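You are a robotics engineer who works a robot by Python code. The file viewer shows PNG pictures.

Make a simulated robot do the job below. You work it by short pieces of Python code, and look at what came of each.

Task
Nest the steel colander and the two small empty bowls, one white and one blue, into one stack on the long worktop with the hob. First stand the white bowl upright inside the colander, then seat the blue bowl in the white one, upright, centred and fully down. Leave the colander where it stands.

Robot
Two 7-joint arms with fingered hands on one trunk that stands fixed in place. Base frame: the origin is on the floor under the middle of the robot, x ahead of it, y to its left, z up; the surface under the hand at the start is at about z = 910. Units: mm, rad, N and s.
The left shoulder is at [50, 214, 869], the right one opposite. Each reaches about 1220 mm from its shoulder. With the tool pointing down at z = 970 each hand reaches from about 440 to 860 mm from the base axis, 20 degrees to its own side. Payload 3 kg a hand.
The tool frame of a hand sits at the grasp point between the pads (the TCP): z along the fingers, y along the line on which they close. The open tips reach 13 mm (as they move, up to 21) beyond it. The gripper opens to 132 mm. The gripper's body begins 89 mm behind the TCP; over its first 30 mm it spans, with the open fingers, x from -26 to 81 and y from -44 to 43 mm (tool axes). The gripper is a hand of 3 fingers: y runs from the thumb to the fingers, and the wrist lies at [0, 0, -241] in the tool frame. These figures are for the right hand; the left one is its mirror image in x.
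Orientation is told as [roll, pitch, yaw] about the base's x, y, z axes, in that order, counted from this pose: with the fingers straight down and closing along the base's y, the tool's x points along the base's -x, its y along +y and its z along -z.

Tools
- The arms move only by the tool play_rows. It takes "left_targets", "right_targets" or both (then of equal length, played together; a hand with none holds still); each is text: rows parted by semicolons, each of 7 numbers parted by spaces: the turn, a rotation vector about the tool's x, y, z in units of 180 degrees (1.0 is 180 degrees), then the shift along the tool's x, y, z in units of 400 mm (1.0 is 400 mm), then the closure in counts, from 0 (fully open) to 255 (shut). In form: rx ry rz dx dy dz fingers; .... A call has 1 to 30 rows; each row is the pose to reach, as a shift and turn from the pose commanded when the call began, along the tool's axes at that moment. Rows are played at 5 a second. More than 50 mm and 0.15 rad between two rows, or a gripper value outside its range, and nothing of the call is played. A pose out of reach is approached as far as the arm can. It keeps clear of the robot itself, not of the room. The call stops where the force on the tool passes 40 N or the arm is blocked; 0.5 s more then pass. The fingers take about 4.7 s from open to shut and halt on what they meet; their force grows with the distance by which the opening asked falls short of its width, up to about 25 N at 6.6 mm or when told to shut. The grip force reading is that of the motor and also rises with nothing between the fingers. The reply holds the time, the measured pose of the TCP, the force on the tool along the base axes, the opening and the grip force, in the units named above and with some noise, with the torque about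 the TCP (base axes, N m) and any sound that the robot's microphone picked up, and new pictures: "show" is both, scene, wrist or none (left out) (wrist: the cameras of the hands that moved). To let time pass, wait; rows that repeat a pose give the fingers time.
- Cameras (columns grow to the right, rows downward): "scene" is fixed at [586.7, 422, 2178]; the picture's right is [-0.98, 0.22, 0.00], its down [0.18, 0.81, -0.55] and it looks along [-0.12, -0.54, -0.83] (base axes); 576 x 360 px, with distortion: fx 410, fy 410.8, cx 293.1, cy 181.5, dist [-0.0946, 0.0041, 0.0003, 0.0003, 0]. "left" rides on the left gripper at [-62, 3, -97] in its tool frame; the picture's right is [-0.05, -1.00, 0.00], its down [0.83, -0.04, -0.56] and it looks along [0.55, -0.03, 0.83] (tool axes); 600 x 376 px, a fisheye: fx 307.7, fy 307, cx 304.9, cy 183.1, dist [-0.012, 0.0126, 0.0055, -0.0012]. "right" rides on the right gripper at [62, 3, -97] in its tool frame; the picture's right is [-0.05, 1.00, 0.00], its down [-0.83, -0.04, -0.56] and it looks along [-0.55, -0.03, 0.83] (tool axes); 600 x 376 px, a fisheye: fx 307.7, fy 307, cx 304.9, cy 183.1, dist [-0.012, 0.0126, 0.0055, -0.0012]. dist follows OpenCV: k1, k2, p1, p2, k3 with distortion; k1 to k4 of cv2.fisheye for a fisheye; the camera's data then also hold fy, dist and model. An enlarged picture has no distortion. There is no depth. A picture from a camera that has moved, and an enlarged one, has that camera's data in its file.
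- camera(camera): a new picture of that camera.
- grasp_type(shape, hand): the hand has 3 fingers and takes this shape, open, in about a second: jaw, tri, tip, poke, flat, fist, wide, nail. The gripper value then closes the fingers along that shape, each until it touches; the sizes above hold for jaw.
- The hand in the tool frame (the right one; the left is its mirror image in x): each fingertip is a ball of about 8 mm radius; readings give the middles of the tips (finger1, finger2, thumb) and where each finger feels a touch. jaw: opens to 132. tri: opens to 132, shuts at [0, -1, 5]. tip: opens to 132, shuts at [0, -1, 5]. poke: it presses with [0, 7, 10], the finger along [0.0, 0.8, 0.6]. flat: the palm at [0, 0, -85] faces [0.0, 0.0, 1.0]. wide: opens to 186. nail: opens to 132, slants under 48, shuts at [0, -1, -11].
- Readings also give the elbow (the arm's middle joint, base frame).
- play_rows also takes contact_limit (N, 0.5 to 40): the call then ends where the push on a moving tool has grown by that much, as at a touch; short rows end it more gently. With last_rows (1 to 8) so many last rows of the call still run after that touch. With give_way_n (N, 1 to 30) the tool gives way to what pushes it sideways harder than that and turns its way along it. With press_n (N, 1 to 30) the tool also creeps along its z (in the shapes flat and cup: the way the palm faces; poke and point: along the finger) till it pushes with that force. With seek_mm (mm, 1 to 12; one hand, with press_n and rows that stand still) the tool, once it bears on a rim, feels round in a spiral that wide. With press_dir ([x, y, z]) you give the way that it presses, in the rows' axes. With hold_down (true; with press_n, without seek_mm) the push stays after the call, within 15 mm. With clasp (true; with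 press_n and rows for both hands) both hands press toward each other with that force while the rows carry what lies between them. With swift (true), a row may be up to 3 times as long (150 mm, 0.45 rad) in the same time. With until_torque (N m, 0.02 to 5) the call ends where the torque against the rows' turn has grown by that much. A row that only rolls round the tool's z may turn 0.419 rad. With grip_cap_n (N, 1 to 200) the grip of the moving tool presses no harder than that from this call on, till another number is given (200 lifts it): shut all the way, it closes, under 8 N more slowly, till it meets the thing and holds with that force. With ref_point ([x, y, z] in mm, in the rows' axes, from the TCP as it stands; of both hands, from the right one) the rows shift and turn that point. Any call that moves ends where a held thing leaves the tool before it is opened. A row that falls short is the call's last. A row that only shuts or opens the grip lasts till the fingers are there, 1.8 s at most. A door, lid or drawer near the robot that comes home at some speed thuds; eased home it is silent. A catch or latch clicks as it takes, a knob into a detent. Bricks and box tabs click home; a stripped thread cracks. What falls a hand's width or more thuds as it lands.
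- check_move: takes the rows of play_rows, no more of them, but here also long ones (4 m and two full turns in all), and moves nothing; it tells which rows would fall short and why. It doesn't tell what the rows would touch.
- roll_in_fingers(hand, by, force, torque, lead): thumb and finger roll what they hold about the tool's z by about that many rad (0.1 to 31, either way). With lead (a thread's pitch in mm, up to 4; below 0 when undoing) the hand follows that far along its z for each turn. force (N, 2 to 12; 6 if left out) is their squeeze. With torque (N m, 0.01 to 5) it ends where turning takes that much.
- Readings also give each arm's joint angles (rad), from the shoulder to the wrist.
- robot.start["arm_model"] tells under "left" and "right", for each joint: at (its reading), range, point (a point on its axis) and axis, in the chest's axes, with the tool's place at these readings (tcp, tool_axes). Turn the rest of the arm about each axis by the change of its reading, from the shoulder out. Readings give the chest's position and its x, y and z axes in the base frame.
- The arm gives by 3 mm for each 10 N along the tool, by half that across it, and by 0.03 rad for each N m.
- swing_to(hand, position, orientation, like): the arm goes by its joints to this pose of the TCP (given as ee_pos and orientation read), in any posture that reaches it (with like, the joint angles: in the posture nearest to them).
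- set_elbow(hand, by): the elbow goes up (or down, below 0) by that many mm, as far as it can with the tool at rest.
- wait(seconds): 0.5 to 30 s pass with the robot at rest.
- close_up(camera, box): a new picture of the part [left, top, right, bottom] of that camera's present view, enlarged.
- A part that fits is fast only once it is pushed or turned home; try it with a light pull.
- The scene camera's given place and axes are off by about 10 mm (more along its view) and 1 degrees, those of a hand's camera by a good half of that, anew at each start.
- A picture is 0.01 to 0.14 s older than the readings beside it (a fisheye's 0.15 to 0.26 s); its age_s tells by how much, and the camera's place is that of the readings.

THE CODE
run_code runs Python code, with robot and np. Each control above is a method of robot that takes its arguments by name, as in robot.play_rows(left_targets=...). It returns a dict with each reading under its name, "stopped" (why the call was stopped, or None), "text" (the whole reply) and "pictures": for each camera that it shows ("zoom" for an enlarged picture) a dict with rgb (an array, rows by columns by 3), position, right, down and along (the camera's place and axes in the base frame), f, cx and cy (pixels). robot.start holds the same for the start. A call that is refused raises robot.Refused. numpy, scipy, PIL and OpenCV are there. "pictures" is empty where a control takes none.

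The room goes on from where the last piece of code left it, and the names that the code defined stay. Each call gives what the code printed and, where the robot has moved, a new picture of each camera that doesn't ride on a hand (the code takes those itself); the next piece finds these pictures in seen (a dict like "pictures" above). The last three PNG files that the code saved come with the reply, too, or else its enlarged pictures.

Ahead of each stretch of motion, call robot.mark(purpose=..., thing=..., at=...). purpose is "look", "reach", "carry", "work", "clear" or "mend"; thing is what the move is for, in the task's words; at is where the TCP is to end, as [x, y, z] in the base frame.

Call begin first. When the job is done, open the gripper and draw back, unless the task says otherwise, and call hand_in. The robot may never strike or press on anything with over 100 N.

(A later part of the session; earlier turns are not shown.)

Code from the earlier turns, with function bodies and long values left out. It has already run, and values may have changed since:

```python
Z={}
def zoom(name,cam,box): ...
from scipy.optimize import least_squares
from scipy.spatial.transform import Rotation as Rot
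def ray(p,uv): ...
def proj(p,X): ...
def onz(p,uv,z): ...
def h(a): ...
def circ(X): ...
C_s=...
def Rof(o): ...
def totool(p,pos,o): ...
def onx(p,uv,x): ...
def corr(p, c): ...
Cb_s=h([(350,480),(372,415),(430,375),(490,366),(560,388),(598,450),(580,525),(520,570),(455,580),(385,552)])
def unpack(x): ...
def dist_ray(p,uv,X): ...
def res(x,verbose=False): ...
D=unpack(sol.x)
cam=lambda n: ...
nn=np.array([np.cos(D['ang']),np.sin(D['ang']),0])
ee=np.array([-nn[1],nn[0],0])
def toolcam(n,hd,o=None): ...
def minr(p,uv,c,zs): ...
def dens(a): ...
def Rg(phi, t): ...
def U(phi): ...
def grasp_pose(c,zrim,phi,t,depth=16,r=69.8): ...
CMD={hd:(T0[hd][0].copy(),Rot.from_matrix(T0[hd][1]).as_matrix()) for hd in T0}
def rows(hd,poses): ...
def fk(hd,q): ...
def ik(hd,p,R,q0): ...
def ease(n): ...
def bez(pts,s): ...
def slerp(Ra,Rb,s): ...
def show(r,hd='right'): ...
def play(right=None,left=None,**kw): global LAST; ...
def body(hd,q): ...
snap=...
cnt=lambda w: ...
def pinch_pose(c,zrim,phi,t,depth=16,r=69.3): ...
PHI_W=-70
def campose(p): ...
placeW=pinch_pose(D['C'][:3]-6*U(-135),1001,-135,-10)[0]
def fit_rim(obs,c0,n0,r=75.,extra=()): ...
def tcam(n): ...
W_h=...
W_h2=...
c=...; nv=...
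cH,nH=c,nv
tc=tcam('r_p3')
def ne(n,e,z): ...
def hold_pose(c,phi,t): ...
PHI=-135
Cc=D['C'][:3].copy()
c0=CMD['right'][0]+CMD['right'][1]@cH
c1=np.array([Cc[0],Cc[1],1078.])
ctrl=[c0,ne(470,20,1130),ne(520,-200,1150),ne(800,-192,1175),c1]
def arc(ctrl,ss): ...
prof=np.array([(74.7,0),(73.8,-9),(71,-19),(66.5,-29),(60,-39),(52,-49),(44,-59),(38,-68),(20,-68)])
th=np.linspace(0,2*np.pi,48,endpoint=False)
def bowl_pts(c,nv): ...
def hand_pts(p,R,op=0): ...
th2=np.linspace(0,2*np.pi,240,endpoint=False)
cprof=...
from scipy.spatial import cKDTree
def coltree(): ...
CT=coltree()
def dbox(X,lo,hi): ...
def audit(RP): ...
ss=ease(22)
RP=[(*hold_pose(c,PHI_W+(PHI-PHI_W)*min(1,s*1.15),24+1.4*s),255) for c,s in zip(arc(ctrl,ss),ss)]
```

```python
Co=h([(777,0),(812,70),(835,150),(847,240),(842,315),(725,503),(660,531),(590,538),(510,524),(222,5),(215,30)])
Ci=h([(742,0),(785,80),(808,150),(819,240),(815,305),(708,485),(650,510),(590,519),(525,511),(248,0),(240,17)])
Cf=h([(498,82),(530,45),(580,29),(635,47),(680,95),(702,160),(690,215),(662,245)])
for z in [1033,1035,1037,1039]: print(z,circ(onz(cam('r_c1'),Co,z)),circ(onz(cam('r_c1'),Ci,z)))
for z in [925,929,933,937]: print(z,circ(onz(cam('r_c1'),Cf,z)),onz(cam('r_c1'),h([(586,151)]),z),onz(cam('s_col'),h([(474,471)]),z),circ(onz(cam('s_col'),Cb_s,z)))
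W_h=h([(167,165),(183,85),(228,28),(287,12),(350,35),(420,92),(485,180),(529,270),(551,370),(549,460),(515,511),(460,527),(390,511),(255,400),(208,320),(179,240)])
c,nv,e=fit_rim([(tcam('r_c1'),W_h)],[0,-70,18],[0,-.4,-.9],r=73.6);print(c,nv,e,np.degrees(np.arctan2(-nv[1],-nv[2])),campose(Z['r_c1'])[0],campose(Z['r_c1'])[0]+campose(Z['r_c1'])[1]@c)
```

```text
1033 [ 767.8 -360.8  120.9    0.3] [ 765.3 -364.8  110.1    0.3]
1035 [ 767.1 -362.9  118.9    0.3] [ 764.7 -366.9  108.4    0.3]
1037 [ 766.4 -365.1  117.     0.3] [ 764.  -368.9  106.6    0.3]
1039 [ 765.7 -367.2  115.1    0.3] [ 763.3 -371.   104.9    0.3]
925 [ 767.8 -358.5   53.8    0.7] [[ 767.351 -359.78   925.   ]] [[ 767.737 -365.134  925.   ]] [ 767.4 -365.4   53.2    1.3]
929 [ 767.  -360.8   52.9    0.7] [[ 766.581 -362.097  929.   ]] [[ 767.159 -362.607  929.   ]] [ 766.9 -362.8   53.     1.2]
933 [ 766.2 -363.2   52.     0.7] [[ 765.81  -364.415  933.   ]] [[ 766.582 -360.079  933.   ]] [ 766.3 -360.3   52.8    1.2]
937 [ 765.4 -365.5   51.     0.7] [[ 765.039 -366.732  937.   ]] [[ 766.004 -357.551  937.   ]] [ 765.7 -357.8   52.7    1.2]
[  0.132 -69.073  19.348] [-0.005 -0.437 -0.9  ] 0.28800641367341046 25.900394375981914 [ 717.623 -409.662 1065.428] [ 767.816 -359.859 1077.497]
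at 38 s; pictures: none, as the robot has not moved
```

```python
cH,nH=c,nv;T_UP=25.9
Cc=np.array([766.8,-362.3,1035.]);ZF=929.5
cprof=[(119.5,1035.5),(110,1035),(109,1025),(108,1015),(107,1005),(104.5,995),(101,985),(95,975),(87,965),(78,955),(68,945)]
CT=coltree()
def piv_pose(u,z,t,phi=None,C=None):
    phi=PHI if phi is None else phi;C=Cc if C is None else C
    R=Rg(phi,-t);return np.array([C[0],C[1],z])+u*U(phi)-R@np.array([0,0,5.]),R
def pivot(beta,off):
    b=np.radians(beta);return -36-off+104.4*np.cos(b)-51.2*np.sin(b),ZF+104.4*np.sin(b)+51.2*np.cos(b)
for off in [3,6,9]:
  for beta in [22,19,16,12,8,4,0]:
    u,z=pivot(beta,off);tm=[]
    for op in [0,.6]:
        for t in np.arange(30,-40,-1):
            if all(CT.query(hand_pts(*piv_pose(u,z,tt),op))[0].min()-9>=4 for tt in (t,t-8,t-16,t-24)): break
        tm.append(t)
    b=np.radians(beta);cb=np.array([Cc[0],Cc[1],ZF+36*np.sin(b)+68.5*np.cos(b)])+U(PHI)*(-36-off+36*np.cos(b)-68.5*np.sin(b))
    print(off,beta,round(u,1),round(z,1),'tmax',tm,'natural',round(T_UP-beta),'bowl-col %.0f'%CT.query(bowl_pts(cb,np.array([0,0,np.cos(b)])-U(PHI)*np.sin(b)))[0].min())
```

```text
3 22 38.6 1016.1 tmax [np.int64(30), np.int64(22)] natural 4 bowl-col 1
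3 19 43.0 1011.9 tmax [np.int64(22), np.int64(17)] natural 7 bowl-col 1
3 16 47.2 1007.5 tmax [np.int64(16), np.int64(11)] natural 10 bowl-col 3
3 12 52.5 1001.3 tmax [np.int64(8), np.int64(3)] natural 14 bowl-col 7
3 8 57.3 994.7 tmax [np.int64(1), np.int64(-4)] natural 18 bowl-col 10
3 4 61.6 987.9 tmax [np.int64(-5), np.int64(-10)] natural 22 bowl-col 12
3 0 65.4 980.7 tmax [np.int64(-10), np.int64(-15)] natural 26 bowl-col 14
6 22 35.6 1016.1 tmax [np.int64(30), np.int64(25)] natural 4 bowl-col 1
6 19 40.0 1011.9 tmax [np.int64(26), np.int64(19)] natural 7 bowl-col 1
6 16 44.2 1007.5 tmax [np.int64(19), np.int64(14)] natural 10 bowl-col 2
6 12 49.5 1001.3 tmax [np.int64(11), np.int64(6)] natural 14 bowl-col 6
6 8 54.3 994.7 tmax [np.int64(4), np.int64(-1)] natural 18 bowl-col 8
6 4 58.6 987.9 tmax [np.int64(-2), np.int64(-7)] natural 22 bowl-col 9
6 0 62.4 980.7 tmax [np.int64(-6), np.int64(-12)] natural 26 bowl-col 11
9 22 32.6 1016.1 tmax [np.int64(30), np.int64(29)] natural 4 bowl-col 1
9 19 37.0 1011.9 tmax [np.int64(29), np.int64(21)] natural 7 bowl-col 1
9 16 41.2 1007.5 tmax [np.int64(23), np.int64(16)] natural 10 bowl-col 0
9 12 46.5 1001.3 tmax [np.int64(14), np.int64(8)] natural 14 bowl-col 3
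9 8 51.3 994.7 tmax [np.int64(7), np.int64(2)] natural 18 bowl-col 5
9 4 55.6 987.9 tmax [np.int64(1), np.int64(-5)] natural 22 bowl-col 6
9 0 59.4 980.7 tmax [np.int64(-3), np.int64(-10)] natural 26 bowl-col 8
at 38 s; pictures: none, as the robot has not moved
```

```python
from scipy.interpolate import PchipInterpolator
OFF=5
p0,R0=CMD['right'];pv0=p0+R0@[0,0,5.]
u0=(pv0-Cc)@U(PHI);lat=(pv0-Cc)@U(PHI+90)
keys=np.array([(u0,pv0[2],25.4),(56,1036,18.5),(*pivot(14.5,OFF),11.4),(*pivot(8,OFF),-1),(*pivot(0,OFF),-13)])
sk=[0,.3,.62,.81,1];F=PchipInterpolator(sk,keys)
RP=[]
for s in 0.6*ease(18)+0.4*np.arange(1,19)/18:
    p,R=piv_pose(*F(s));RP.append((p+lat*U(PHI+90)*max(0,1-s/.5),R,255))
print([round(CT.query(hand_pts(p,R))[0].min()-9) for p,R,_ in RP])
audit(RP[:12:2]+RP[-1:])
ck=robot.check_move(right_targets=rows('right',RP));print(ck['text'])
if 'fall short' not in ck['text'] and min(CT.query(hand_pts(p,R))[0].min()-9 for p,R,_ in RP)>4:
    robot.mark(purpose='carry',thing='white bowl',at=RP[-1][0].round(1).tolist())
    r=play(right=RP,contact_limit=10)
    snap('r_c2','right');zoom('s_c2','scene',[150,135,280,230])
```

```text
[25, 23, 21, 20, 18, 16, 14, 12, 10, 8, 8, 8, 8, 8, 8, 9, 9, 9]
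[ 717. -409. 1063.] bowl-col 41 hand-col 25 toaster 142 cab 37 ik 0.0 q6 0.51
[ 720. -407. 1057.] bowl-col 34 hand-col 21 toaster 140 cab 35 ik 0.0 q6 0.51
[ 723. -404. 1047.] bowl-col 26 hand-col 18 toaster 137 cab 33 ik 0.0 q6 0.51
[ 727. -401. 1035.] bowl-col 19 hand-col 14 toaster 134 cab 35 ik 0.0 q6 0.52
[ 731. -398. 1021.] bowl-col 12 hand-col 10 toaster 131 cab 43 ik 0.0 q6 0.52
[ 733. -397. 1009.] bowl-col 1 hand-col 8 toaster 130 cab 48 ik 0.0 q6 0.53
[ 723. -406.  986.] bowl-col 2 hand-col 9 toaster 155 cab 48 ik 0.1 q6 0.67
every row is in reach
right fingertips at the last pose, as now bent (base frame): [[727.0, -420.0, 984.0], [710.0, -403.0, 984.0], [729.0, -401.0, 980.0]]
t 42.7 stopped: None
  right_ee_pos: [723.3, -406.6, 987.2]
  right_orientation: [0.218, 0.003, 2.356]
  right_contact_force: [1.0, -0.6, 0.6]
  right_moment: [0.04, -0.06, -0.02]
  right_grip_width: 3.6
  right_grip_force: 25.1
  right_shape: wide
  right_fingertips: [[12.7, 7.4, 4.9], [-13.0, 8.3, 4.4], [0.1, -4.2, 1.0]]
  right_touch: [[10.7, 4.2, 3.4], [-11.3, 3.5, 3.3], [0.0, 0.7, 4.5]]
  right_joint angles: [0.534, 0.368, -0.215, 0.019, 0.009, 0.684, 2.203]
  right_elbow: [522.0, -325.7, 1262.0]
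  right joints allow a turn about the tool's z of: [0.873, -5.061]
cmd [ 722.765 -406.335  985.572] fk [ 724.19  -406.062  989.507]
s_c2 (358, 576, 3) {'position': array([ 586.7,  422. , 2178. ]), 'right': array([-0.975,  0.221,  0.   ]), 'down': array([ 0.184,  0.813, -0.552]), 'along': array([-0.122, -0.538, -0.834]), 'f': 1529.0, 'cx': 582.8, 'cy': 175.5, 'age_s': 0.034}
at 43 s; pictures: scene, r_c2.png, s_c2.png
```

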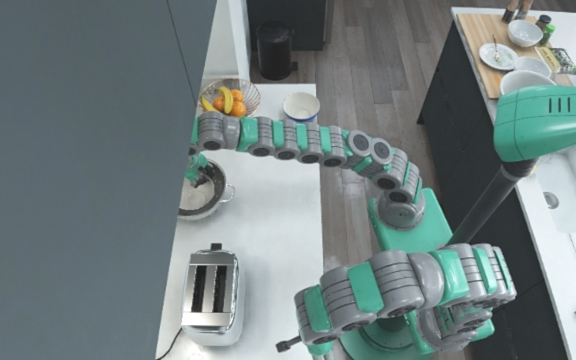

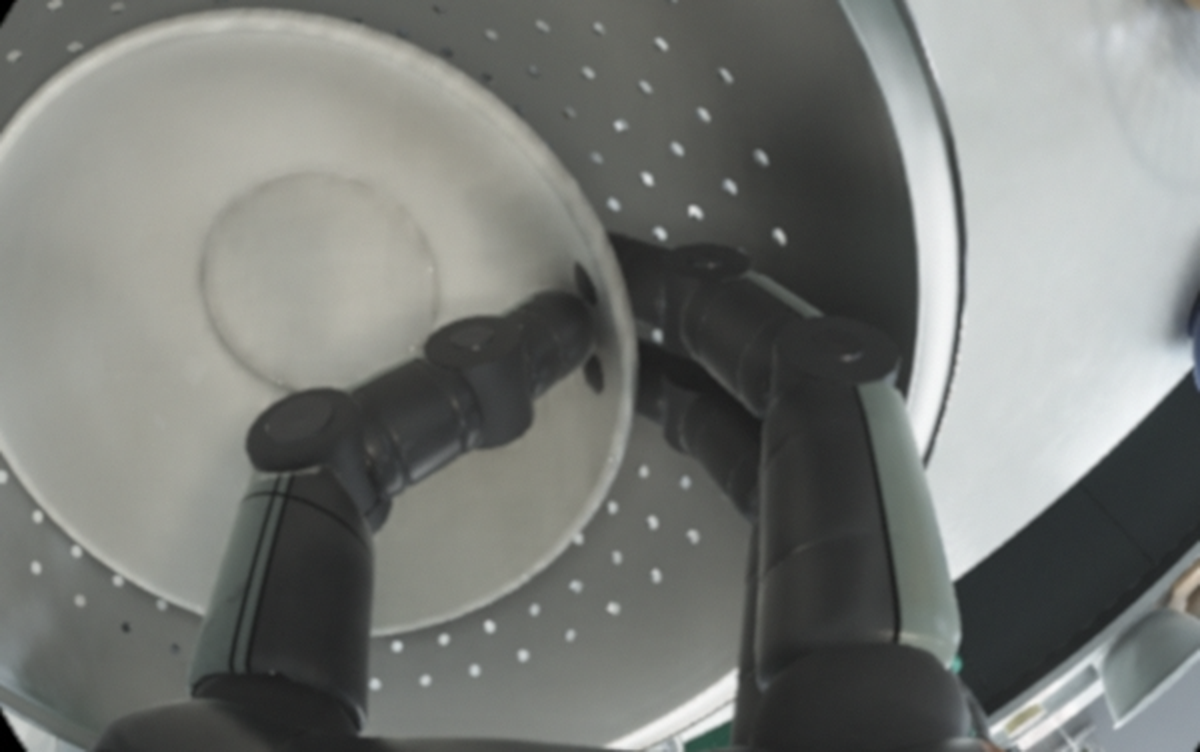

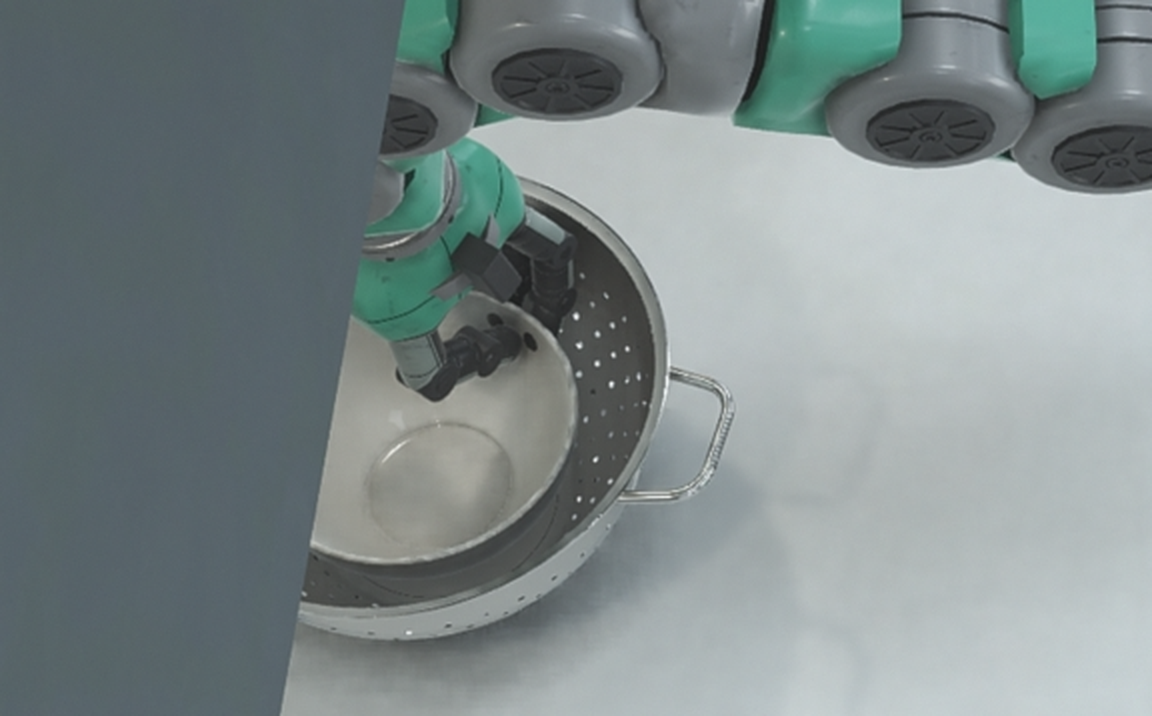

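```python
Wr=h([(0,148),(60,82),(150,33),(260,15),(380,37),(490,105),(570,195),(620,295),(632,380),(612,475),(550,560),(460,612),(380,632),(200,612),(100,565),(30,500),(0,450)])
Wbr=h([(202,270),(235,200),(310,173),(390,200),(437,280),(430,335),(285,388),(225,345)])
Ws=h([(312,544),(380,561),(450,548),(520,507),(565,445),(576,390),(555,335),(520,305),(475,292)])
Wbs=h([(366,485),(390,442),(440,423),(495,437),(513,475),(490,520),(435,543),(385,527)])
c,nv,e=fit_rim([(cam('r_c2'),Wr),(cam('s_c2'),Ws)],[770,-358,998],[0,0,1],r=73.6,extra=[(cam('r_c2'),Wbr,-56,34.2),(cam('s_c2'),Wbs,-56,34.2)]);print(c,nv,e,np.degrees(np.arccos(nv[2])))
print(circ(onz(cam('s_c2'),h([(525,178),(590,212),(645,275),(668,350),(660,430),(620,500),(545,562),(450,602),(370,614),(303,608)]),1036)),circ(onz(cam('s_col'),C_s,1036)))
print(onz(cam('s_c2'),h([(735,410),(688,494)]),1037),onz(cam('s_c1'),h([(737,405),(690,491)]),1037))
print(np.linalg.norm(onz(cam('r_c2'),h([(838,0),(893,130),(917,270),(908,395),(735,670),(620,738)]),1035)[:,:2]-Cc[:2],axis=1))
```

```text
[ 768.634 -361.173 1002.227] [ 0.011 -0.006  1.   ] 0.854662178700065 0.7332210293016965
[ 765.4 -359.4  117.6    0.9] [ 766.2 -360.6  119.6    0.5]
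[[ 623.94  -312.497 1037.   ]
 [ 649.603 -274.09  1037.   ]] [[ 622.728 -314.9   1037.   ]
 [ 648.566 -275.41  1037.   ]]
[110.145 109.767 109.553 109.671 109.462 108.883]
at 43 s; pictures: none, as the robot has not moved
```

```python
Wn=c.copy()
u1,z1=pivot(0,OFF)
keys=np.array([(u1,z1,-13),(u1+2,z1+16,-9),(u1+3,z1+38,0),(u1+8,z1+70,10),(u1+25,z1+100,17)])
F=PchipInterpolator([0,.16,.38,.7,1],keys)
RP=[(*piv_pose(u1,z1,-13),cnt(22))]*2+[(*piv_pose(*F(s)),cnt(22+8*max(0,(s-.5)*2))) for s in ease(11)]
print([round(CT.query(hand_pts(p,R,.66))[0].min()-9) for p,R,_ in RP])
audit(RP[2::2])
ck=robot.check_move(right_targets=rows('right',RP));print(ck['text'])
if 'fall short' not in ck['text']:
    robot.mark(purpose='clear',thing='white bowl',at=RP[-1][0].round(1).tolist())
    r=play(right=RP[:1])
    if r['right_grip_width']>18 and 'right_touch' not in r['text']:
        r=play(right=RP[2:])
    snap('r_c3','right');zoom('s_c3','scene',[150,135,280,230])
```

```text
[4, 4, 3, 2, 1, 0, 2, 7, 13, 18, 24, 29, 31]
[ 722. -407.  988.] bowl-col 3 hand-col 9 toaster 155 cab 47 ik 0.0 q6 0.68
[ 721. -408. 1004.] bowl-col 1 hand-col 8 toaster 153 cab 35 ik 0.0 q6 0.66
[ 719. -410. 1029.] bowl-col 19 hand-col 10 toaster 148 cab 23 ik 0.0 q6 0.61
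[ 716. -413. 1056.] bowl-col 36 hand-col 22 toaster 148 cab 6 ik 0.0 q6 0.58
[ 708. -421. 1077.] bowl-col 35 hand-col 32 toaster 156 cab 6 ik 0.0 q6 0.57
[ 703. -426. 1085.] bowl-col 35 hand-col 37 toaster 161 cab 9 ik 0.0 q6 0.56
every row is in reach
right fingertips at the last pose, as now bent (base frame): [[708.0, -439.0, 1079.0], [691.0, -422.0, 1080.0], [707.0, -423.0, 1086.0]]
t 44.2 stopped: None
  right_ee_pos: [722.4, -404.9, 985.8]
  right_orientation: [0.232, 0.001, 2.356]
  right_contact_force: [1.8, 1.6, 0.1]
  right_mean force: [0.39, 0.39, 0.59]
  right_moment: [-0.02, 0.03, 0.0]
  right_grip_width: 22.8
  right_grip_force: 0.0
  right_shape: wide
  right_fingertips: [[12.1, 18.5, 5.9], [-12.1, 18.1, 4.8], [-0.2, -19.9, 4.1]]
  right_touch: [[11.9, 41.9, -7.3], [-11.0, 41.8, -6.9], -]
  right_joint angles: [0.532, 0.375, -0.216, 0.01, -0.003, 0.693, 2.204]
  right_elbow: [524.2, -326.6, 1259.4]
  right joints allow a turn about the tool's z of: [0.873, -5.061]
cmd [ 722.765 -406.335  985.572] fk [ 724.492 -405.582  987.319]
s_c3 (358, 576, 3) {'position': array([ 586.7,  422. , 2178. ]), 'right': array([-0.975,  0.221,  0.   ]), 'down': array([ 0.184,  0.813, -0.552]), 'along': array([-0.122, -0.538, -0.834]), 'f': 1529.0, 'cx': 582.8, 'cy': 175.5, 'age_s': 0.036}
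at 44 s; pictures: scene, r_c3.png, s_c3.png
```

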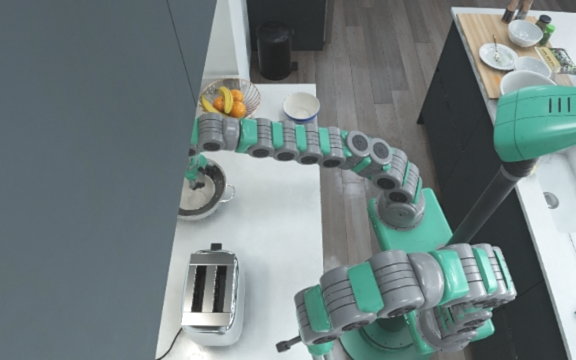

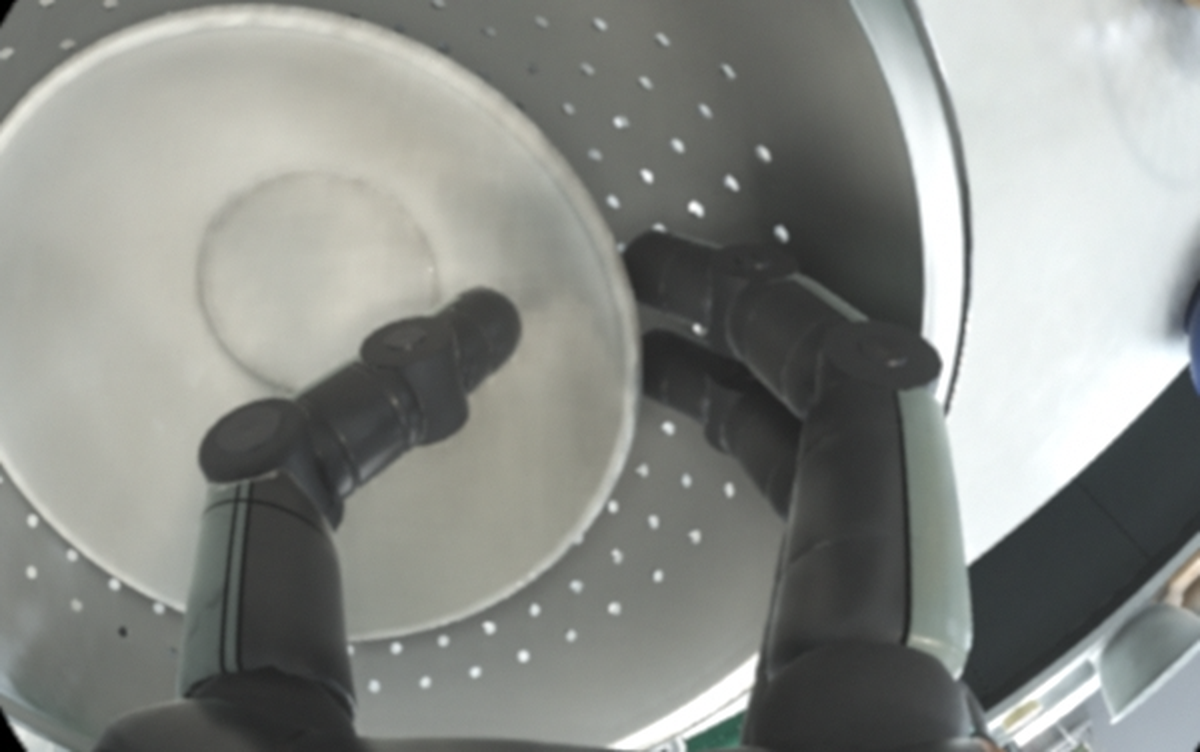

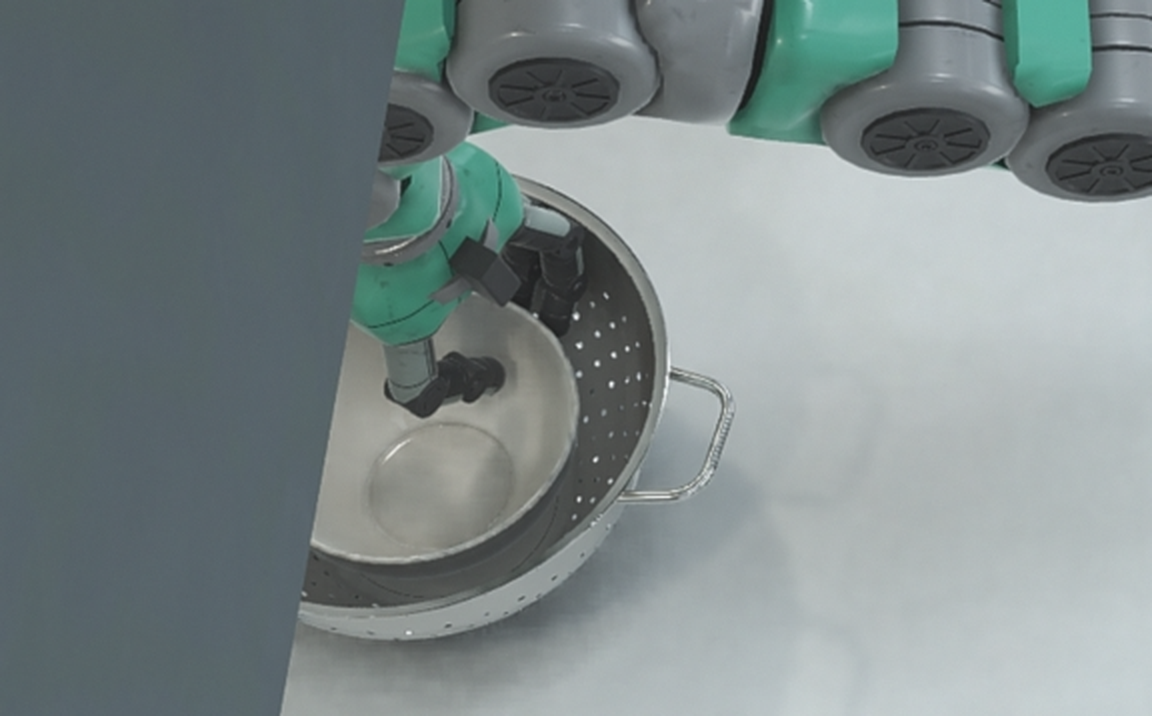

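```python
cprof=[(119.5,1036),(112,1036),(105.5,1036),(105,1030),(104.5,1025),(104,1020),(103.5,1015),(103,1010),(102.5,1005),(101.5,1000),(100,995),(96.5,985),(90.5,975),(83,965),(74,955),(64,945)]
CT=coltree()
def piv_pose(u,z,t,lam=0,phi=None,C=None):
    phi=PHI if phi is None else phi;C=Cc if C is None else C
    R=Rg(phi,-t)@Rot.from_rotvec([0,np.radians(lam),0]).as_matrix();return np.array([C[0],C[1],z])+u*U(phi)-R@np.array([0,0,5.]),R
keys=np.array([(u1,z1,-13,0),(u1+.5,z1+22,-13,4),(u1-3,z1+45,-7,8),(u1-1,z1+70,4,10),(u1+15,z1+100,14,10)])
F=PchipInterpolator([0,.22,.45,.7,1],keys)
RP=[(*piv_pose(*F(s)),cnt(22+8*max(0,(s-.7)/.3))) for s in ease(11)]
print(round(CT.query(hand_pts(*CMD['right'],.62))[0].min()-9,1),[round(CT.query(hand_pts(p,R,.62))[0].min()-9,1) for p,R,_ in RP])
audit(RP[::2])
ck=robot.check_move(right_targets=rows('right',RP));print(ck['text'])
if 'fall short' not in ck['text']:
    robot.mark(purpose='clear',thing='white bowl',at=RP[-1][0].round(1).tolist())
    r=play(right=RP)
    snap('r_c4','right');zoom('s_c4','scene',[150,145,270,230])
```

```text
-0.4 [np.float64(-0.4), np.float64(0.3), np.float64(1.5), np.float64(3.5), np.float64(7.7), np.float64(11.5), np.float64(16.3), np.float64(20.6), np.float64(24.7), np.float64(28.5), np.float64(30.1)]
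[ 723. -406.  988.] bowl-col 1 hand-col 5 toaster 156 cab 48 ik 0.0 q6 0.68
[ 722. -406. 1004.] bowl-col 1 hand-col 8 toaster 158 cab 40 ik 0.0 q6 0.66
[ 724. -404. 1029.] bowl-col 7 hand-col 14 toaster 153 cab 29 ik 0.0 q6 0.59
[ 722. -406. 1056.] bowl-col 24 hand-col 24 toaster 148 cab 17 ik 0.0 q6 0.51
[ 715. -413. 1077.] bowl-col 37 hand-col 33 toaster 152 cab 25 ik 0.0 q6 0.48
[ 710. -418. 1085.] bowl-col 37 hand-col 37 toaster 156 cab 32 ik 0.0 q6 0.48
every row is in reach
right fingertips at the last pose, as now bent (base frame): [[708.0, -439.0, 1079.0], [692.0, -421.0, 1075.0], [726.0, -404.0, 1087.0]]
t 46.8 stopped: None
  right_ee_pos: [711.1, -417.5, 1086.4]
  right_orientation: [-0.245, 0.174, 2.312]
  right_contact_force: [-0.2, 0.0, 0.4]
  right_moment: [0.01, 0.03, 0.02]
  right_grip_width: 28.7
  right_grip_force: 0.1
  right_shape: wide
  right_fingertips: [[12.3, 21.8, 5.3], [-11.9, 22.3, 6.2], [0.2, -23.3, 4.4]]
  right_joint angles: [0.326, 0.199, 0.028, 0.229, 0.099, 0.456, 2.007]
  right_elbow: [390.5, -348.1, 1395.2]
  right joints allow a turn about the tool's z of: [1.047, -5.061]
cmd [ 709.907 -417.966 1085.478] fk [ 710.008 -416.705 1087.651]
s_c4 (358, 576, 3) {'position': array([ 586.7,  422. , 2178. ]), 'right': array([-0.975,  0.221,  0.   ]), 'down': array([ 0.184,  0.813, -0.552]), 'along': array([-0.122, -0.538, -0.834]), 'f': 1710.1, 'cx': 638.5, 'cy': 153.8, 'age_s': 0.041}
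at 47 s; pictures: scene, r_c4.png, s_c4.png
```

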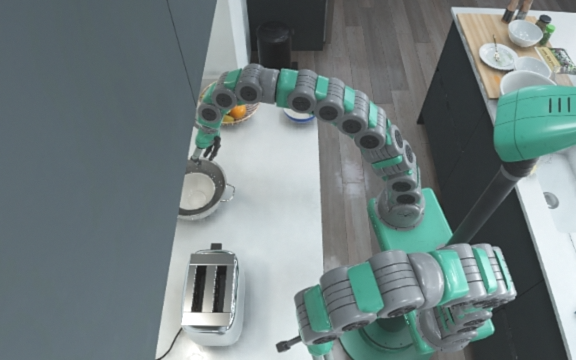

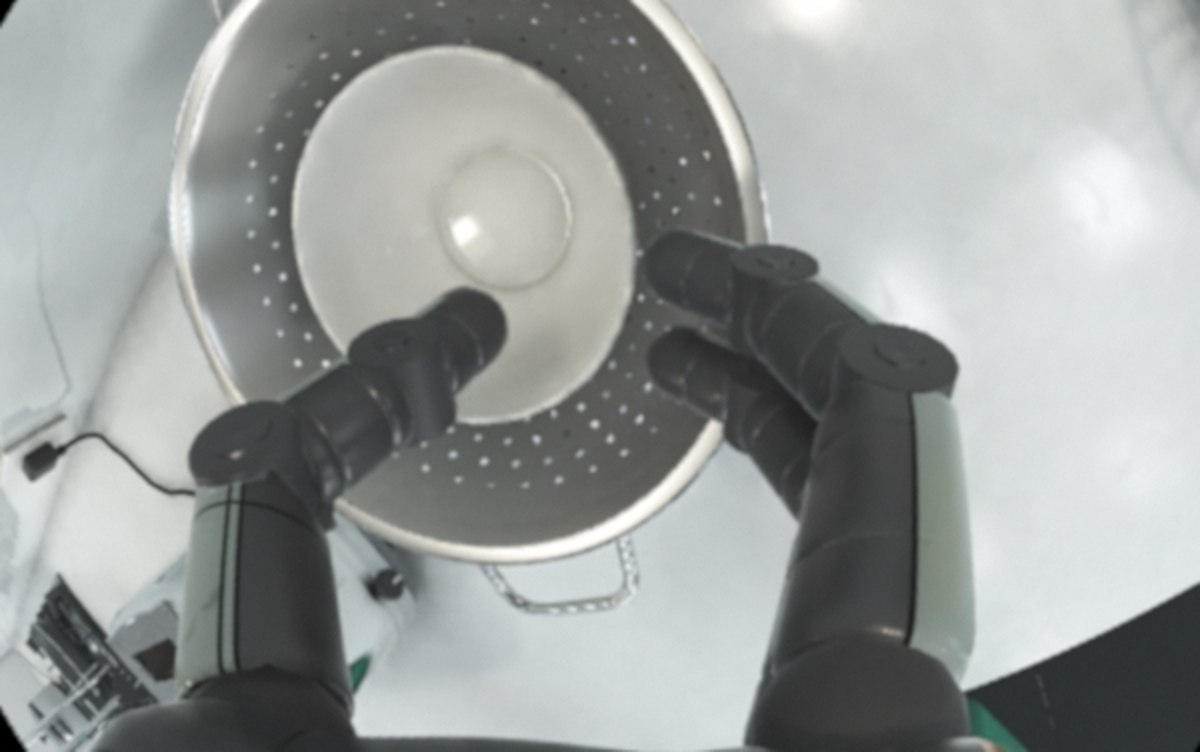

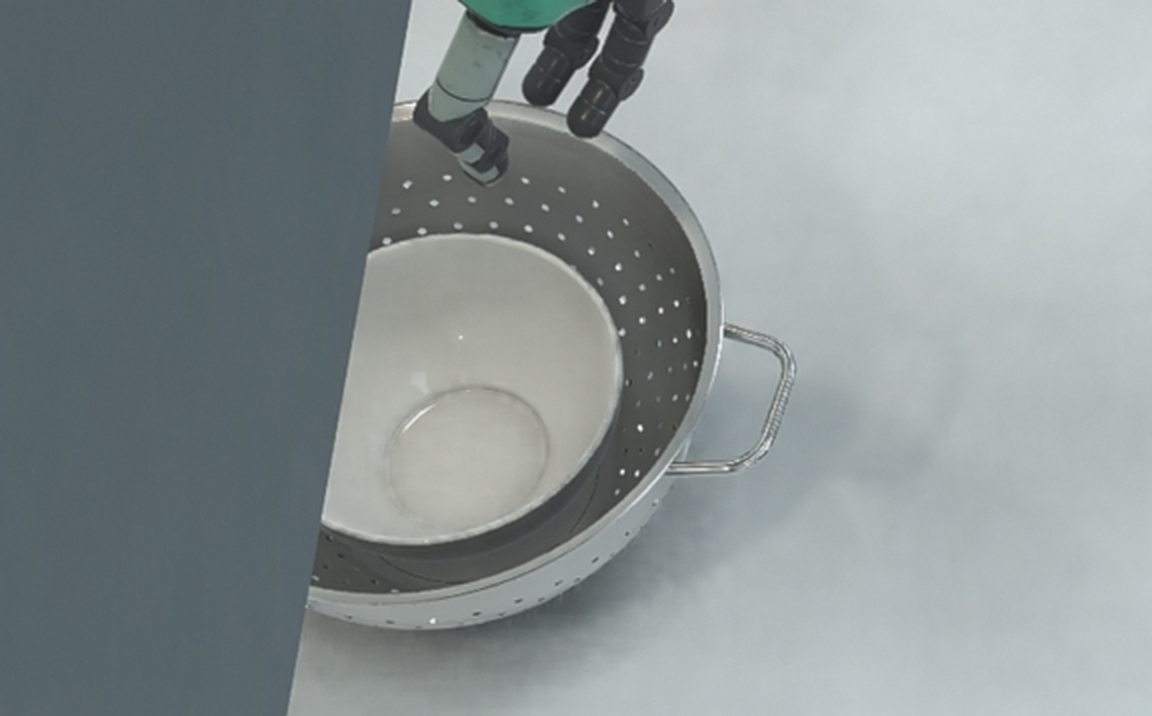

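```python
Wr4=h([(294,220),(310,140),(360,75),(440,47),(520,64),(585,120),(625,190),(633,260),(615,340),(570,395),(510,420),(465,422),(340,348),(305,285)])
Wbr4=h([(438,215),(455,168),(503,147),(550,168),(573,215),(555,268),(505,290),(458,266)])
Ws4=h([(372,254),(420,238),(475,235),(540,251),(595,295),(620,355),(610,425),(565,487),(500,527),(425,545),(365,540),(325,524)])
Wbs4=h([(386,462),(410,412),(470,387),(525,402),(549,445),(525,495),(465,524),(408,505)])
Wn,nv,e=fit_rim([(cam('r_c4'),Wr4),(cam('s_c4'),Ws4)],[770,-358,998],[0,0,1],r=73.8,extra=[(cam('r_c4'),Wbr4,-56,34.2),(cam('s_c4'),Wbs4,-56,34.2)]);print(Wn,nv,e,np.degrees(np.arccos(nv[2])))
print(circ(onz(cam('r_c4'),Wr4,1001)),circ(onz(cam('s_c4'),Ws4,1001)),circ(onz(cam('r_c4'),h([(240,0),(190,85),(169,200),(185,305),(230,400),(400,549),(510,564),(620,536),(700,472),(768,235),(750,140),(710,60),(660,0)]),1035.5)))
print('blue scene',circ(onz(cam('s_blue2'),h([(321,330),(340,260),(400,205),(470,176),(540,167),(620,178),(700,215),(750,270),(766,330),(745,395),(690,452),(620,481),(550,490),(470,480),(400,452),(345,400)]),979)))
PHI_B=-150;Bc=D['B'][:2].copy()
gB=pinch_pose(Bc,979,PHI_B,19,depth=10.5,r=70.5)
pre=gB[0]-40*gB[1][:,2]
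p0,R0=CMD['right'];ss=ease(19)
RP=[(p,slerp(R0,gB[1],s),cnt(30)) for p,s in zip(arc([p0,p0+[-130,-90,15],pre+[0,0,85],pre],ss),ss)]
print(np.array([p for p,_,_ in RP]).round()[8:])
ck=robot.check_move(right_targets=rows('right',RP));print(ck['text'])
BT=cKDTree(bowl_pts(np.array([*Bc,979.]),np.array([0,0,1.])))
dmin=min(BT.query(np.r_[hand_pts(p,R,.9),[p+R@[0,-24,4]]])[0].min()-9 for p,R,_ in RP);print(dmin)
if 'fall short' not in ck['text'] and dmin>15:
    robot.mark(purpose='reach',thing='blue bowl',at=gB[0].round(1).tolist())
    r=play(right=RP)
    snap('r_b1','right');zoom('s_b1','scene',[256,68,366,138])
```

```text
[ 767.078 -360.194 1002.305] [0.003 0.001 1.   ] 0.7254139541219174 0.20721298119994974
[ 767.7 -359.4   75.1    0.4] [ 767.8 -360.6   74.1    0.3] [ 767.  -358.1  121.2    0.9]
blue scene [ 315.4 -690.    74.5    0.4]
[[ 486. -570. 1090.]
 [ 447. -595. 1088.]
 [ 409. -621. 1084.]
 [ 373. -645. 1079.]
 [ 338. -668. 1072.]
 [ 307. -689. 1064.]
 [ 281. -707. 1054.]
 [ 260. -720. 1042.]
 [ 247. -729. 1028.]
 [ 242. -732. 1016.]
 [ 242. -732. 1011.]]
every row is in reach
right fingertips at the last pose, as now bent (base frame): [[233.0, -752.0, 1000.0], [220.0, -732.0, 999.0], [263.0, -721.0, 1016.0]]
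28.663908298484422
t 51.0 stopped: None
  right_ee_pos: [242.9, -734.1, 1012.4]
  right_orientation: [-0.329, -0.002, 2.096]
  right_contact_force: [0.5, 0.0, 0.7]
  right_moment: [0.0, 0.02, -0.01]
  right_grip_width: 28.7
  right_grip_force: 0.1
  right_shape: wide
  right_fingertips: [[12.3, 21.8, 5.3], [-11.9, 22.3, 6.2], [0.2, -23.3, 4.4]]
  right_joint angles: [0.92, 0.145, 0.367, 0.284, -0.33, 0.51, 1.388]
  right_elbow: [59.6, -561.9, 1361.7]
  right joints allow a turn about the tool's z of: [1.745, -4.363]
cmd [ 242.062 -732.305 1011.048] fk [ 243.168 -733.094 1012.62 ]
s_b1 (358, 576, 3) {'position': array([ 586.7,  422. , 2178. ]), 'right': array([-0.975,  0.221,  0.   ]), 'down': array([ 0.184,  0.813, -0.552]), 'along': array([-0.122, -0.538, -0.834]), 'f': 2067.9, 'cx': 196.6, 'cy': 577.4, 'age_s': 0.025}
at 51 s; pictures: scene, r_b1.png, s_b1.png
```

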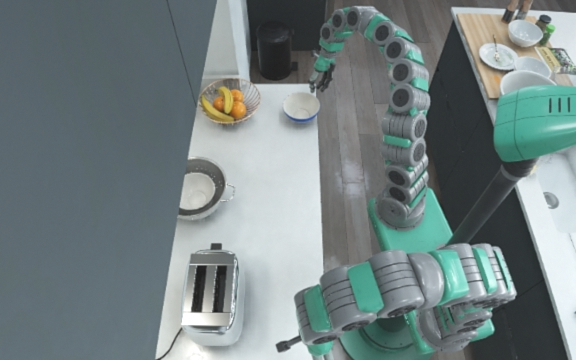

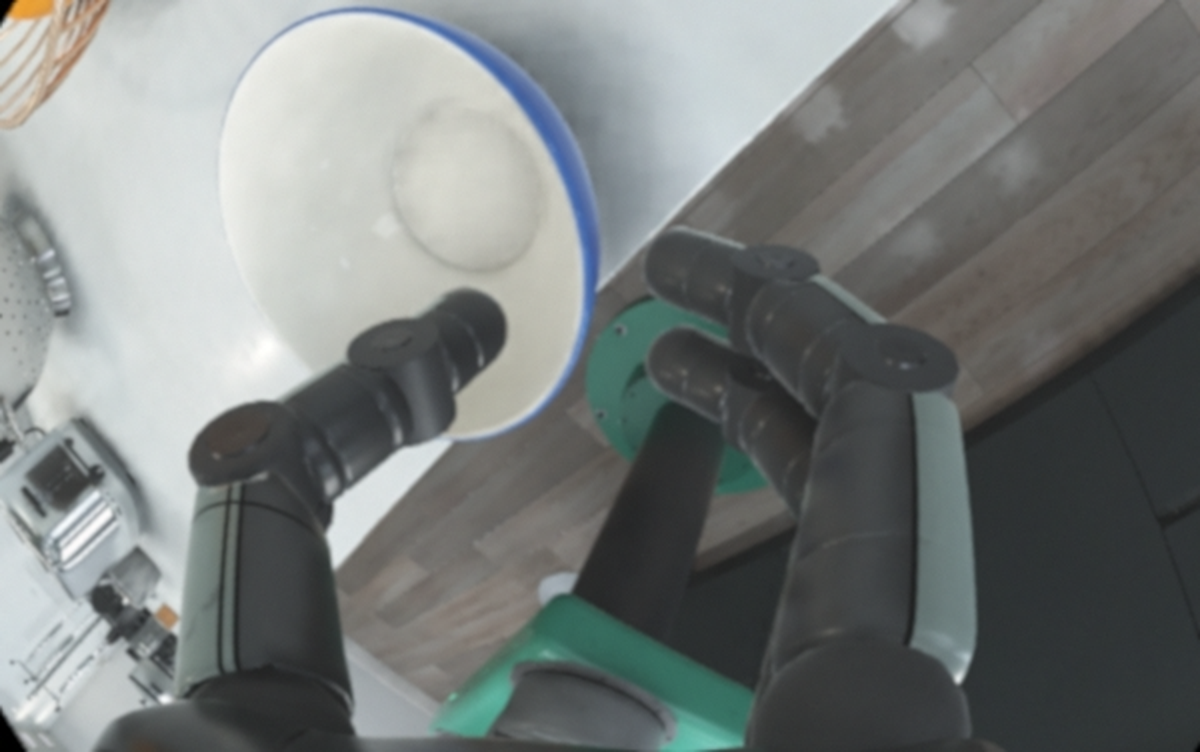

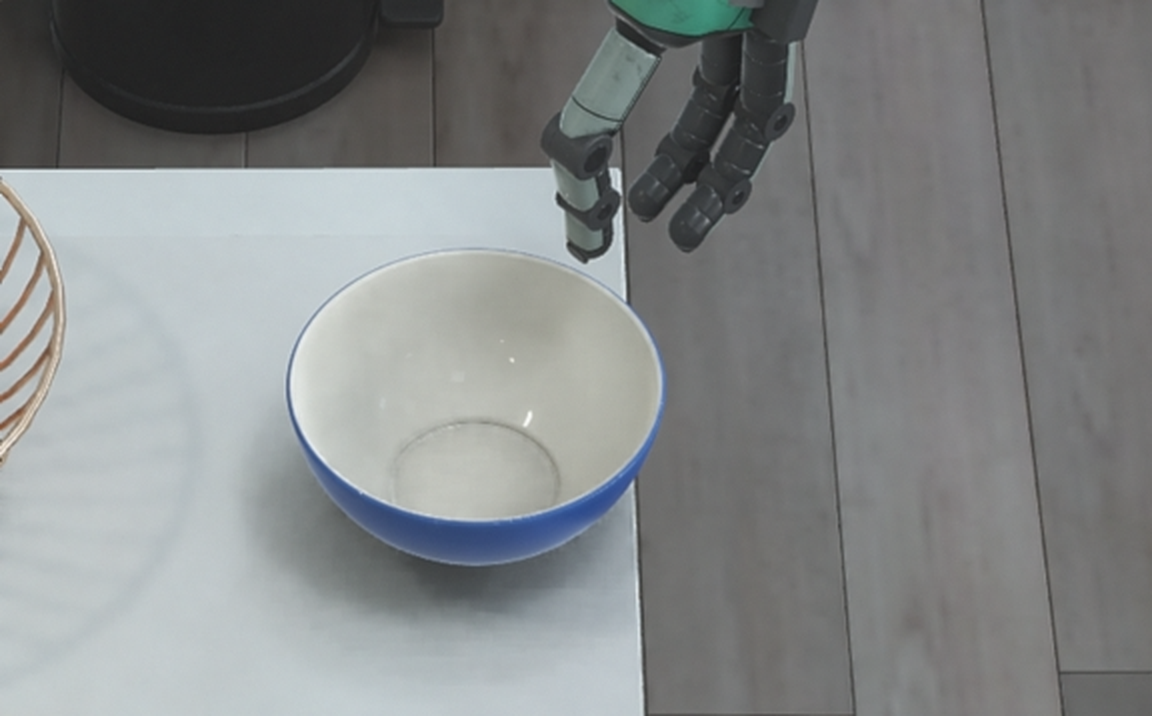

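```python
Bp=h([(219,175),(234,92),(280,35),(355,12),(430,30),(495,80),(550,155),(580,245),(579,335),(548,400),(500,432),(455,438),(265,310),(232,245)])
Bbp=h([(392,178),(410,122),(455,105),(510,130),(540,195),(525,252),(480,271),(420,242)])
c,nv,e=fit_rim([(cam('r_b1'),Bp)],[315,-690,979],[0,0,1],r=74.0,extra=[(cam('r_b1'),Bbp,-57,34.2)]);print(c,nv,e)
for z in [977,979,981]: print(z,circ(onz(cam('r_b1'),Bp,z)))
print(campose(Z['r_b1'])[0]-CMD['right'][0])
print(fit_rim([(tcam('r_b1'),Bp)],[0,-70,58],[0,-.3,-.9],r=74.0))
```

```text
[ 314.557 -688.776  978.156] [0.008 0.019 1.   ] 0.3027913801281485
977 [ 315.  -688.6   73.8    1. ]
979 [ 313.7 -690.4   72.7    1. ]
981 [ 312.5 -692.2   71.6    0.9]
[ 0.042 -0.552  1.769]
(array([ -1.82 , -68.761,  59.981]), array([-0.021, -0.342, -0.94 ]), np.float64(0.26399267206827726))
at 51 s; pictures: none, as the robot has not moved
```

```python
p0,R0=CMD['right']
gB=(p0+R0@np.array([-1.5,0,42.3]),R0)
robot.mark(purpose='reach',thing='blue bowl',at=gB[0].round(1).tolist())
RP=[(p0+(gB[0]-p0)*s,gB[1],cnt(30-9*s*s)) for s in ease(6)]+[(*gB,255)]*3
r=play(right=RP)
snap('r_b2','right')
placeB=piv_pose(69,1016,-12)[0]
if r['right_grip_force']>23 and r['right_grip_width']>2.5 and not r['stopped']:
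    robot.mark(purpose='carry',thing='blue bowl',at=placeB.round(1).tolist())
    r=play(right=[(gB[0]+np.array([0,0,25*s])+8*s*s*nn,gB[1],255) for s in ease(6)])
    snap('r_b3','right');zoom('s_b3','scene',[256,68,366,138])
```

```text
t 54.2 stopped: None
  right_ee_pos: [253.0, -724.2, 971.8]
  right_orientation: [-0.324, 0.002, 2.097]
  right_contact_force: [-1.5, -0.5, -0.8]
  right_mean force: [-0.76, -0.18, 0.42]
  right_moment: [-0.03, 0.17, 0.04]
  right_grip_width: 0.0
  right_grip_force: 24.9
  right_shape: wide
  right_fingertips: [[12.4, 6.0, 4.1], [-12.1, 9.2, 6.2], [0.0, -7.9, 3.6]]
  right_touch: [[11.5, 0.1, 4.2], [-6.4, 7.3, 13.3], [1.1, -2.2, 2.9]]
  right_joint angles: [0.942, 0.148, 0.37, 0.321, -0.346, 0.463, 1.41]
  right_elbow: [61.1, -566.6, 1344.3]
  right joints allow a turn about the tool's z of: [1.745, -4.538]
cmd [ 253.238 -724.12   971.053] fk [ 253.62  -723.728  972.323]
at 54 s; pictures: scene, r_b2.png
```

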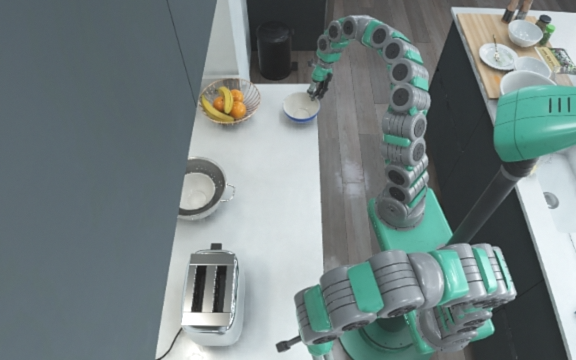

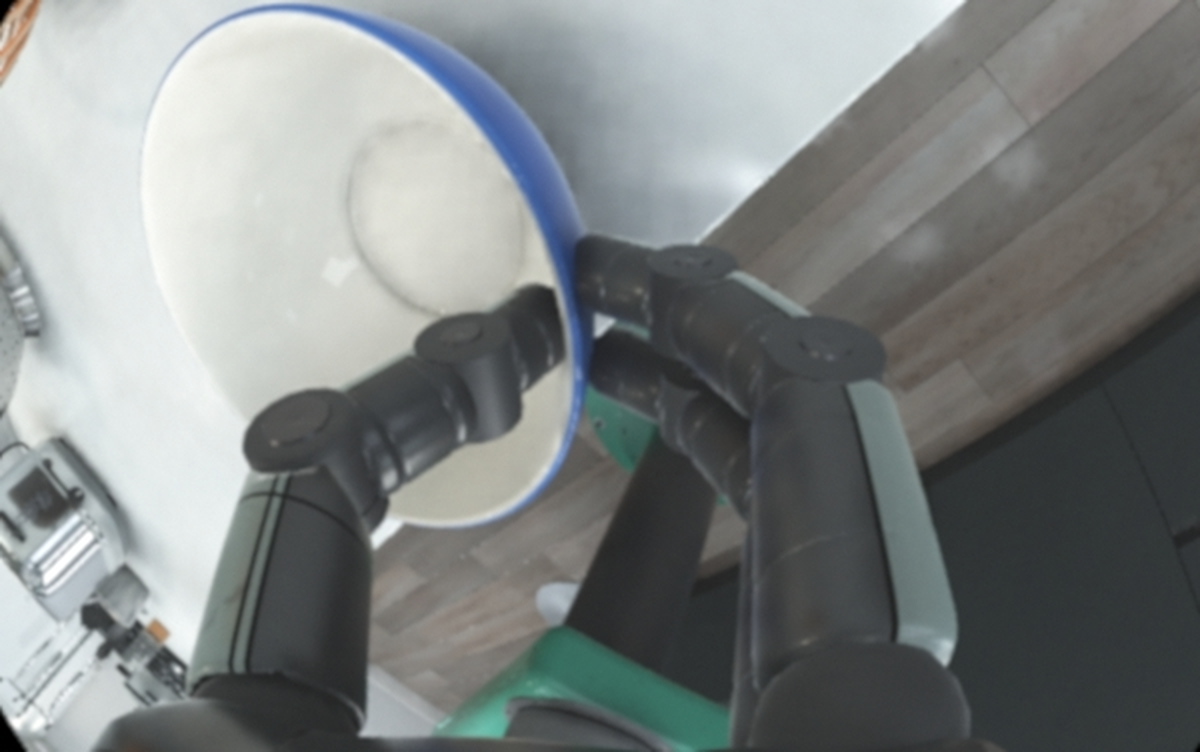

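```python
robot.mark(purpose='carry',thing='blue bowl',at=placeB.round(1).tolist())
r=play(right=[(gB[0]+np.array([0,0,25*s])+8*s*s*nn,gB[1],255) for s in ease(6)])
snap('r_b3','right');zoom('s_b3','scene',[256,68,366,138]);zoom('r_b3z','right',[220,100,380,230]);
```

```text
t 55.8 stopped: None
  right_ee_pos: [263.0, -724.9, 996.7]
  right_orientation: [-0.324, 0.002, 2.097]
  right_contact_force: [0.2, -0.7, -2.1]
  right_moment: [-0.06, 0.14, 0.03]
  right_grip_width: 0.0
  right_grip_force: 25.1
  right_shape: wide
  right_fingertips: [[12.4, 6.0, 4.1], [-12.6, 6.1, 3.7], [0.4, -8.6, 4.6]]
  right_touch: [[11.3, 0.6, 6.4], [-9.6, 1.2, 5.1], [0.4, -1.7, 1.9]]
  right_joint angles: [0.916, 0.147, 0.358, 0.302, -0.321, 0.485, 1.419]
  right_elbow: [69.7, -561.9, 1356.0]
  right joints allow a turn about the tool's z of: [1.745, -4.363]
cmd [ 261.062 -725.793  996.053] fk [ 262.171 -726.968  996.436]
s_b3 (358, 576, 3) {'position': array([ 586.7,  422. , 2178. ]), 'right': array([-0.975,  0.221,  0.   ]), 'down': array([ 0.184,  0.813, -0.552]), 'along': array([-0.122, -0.538, -0.834]), 'f': 2067.9, 'cx': 196.6, 'cy': 577.4, 'age_s': 0.034}
r_b3z (600, 600, 3) {'position': array([ 263.1, -796.5, 1087.4]), 'right': array([-0.844, -0.43 , -0.32 ]), 'down': array([-0.535,  0.649,  0.541]), 'along': array([-0.025,  0.628, -0.778]), 'f': 1097.2, 'cx': 318.9, 'cy': 369.7, 'age_s': 0.206}
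at 56 s; pictures: scene, r_b3.png, s_b3.png, r_b3z.png
```

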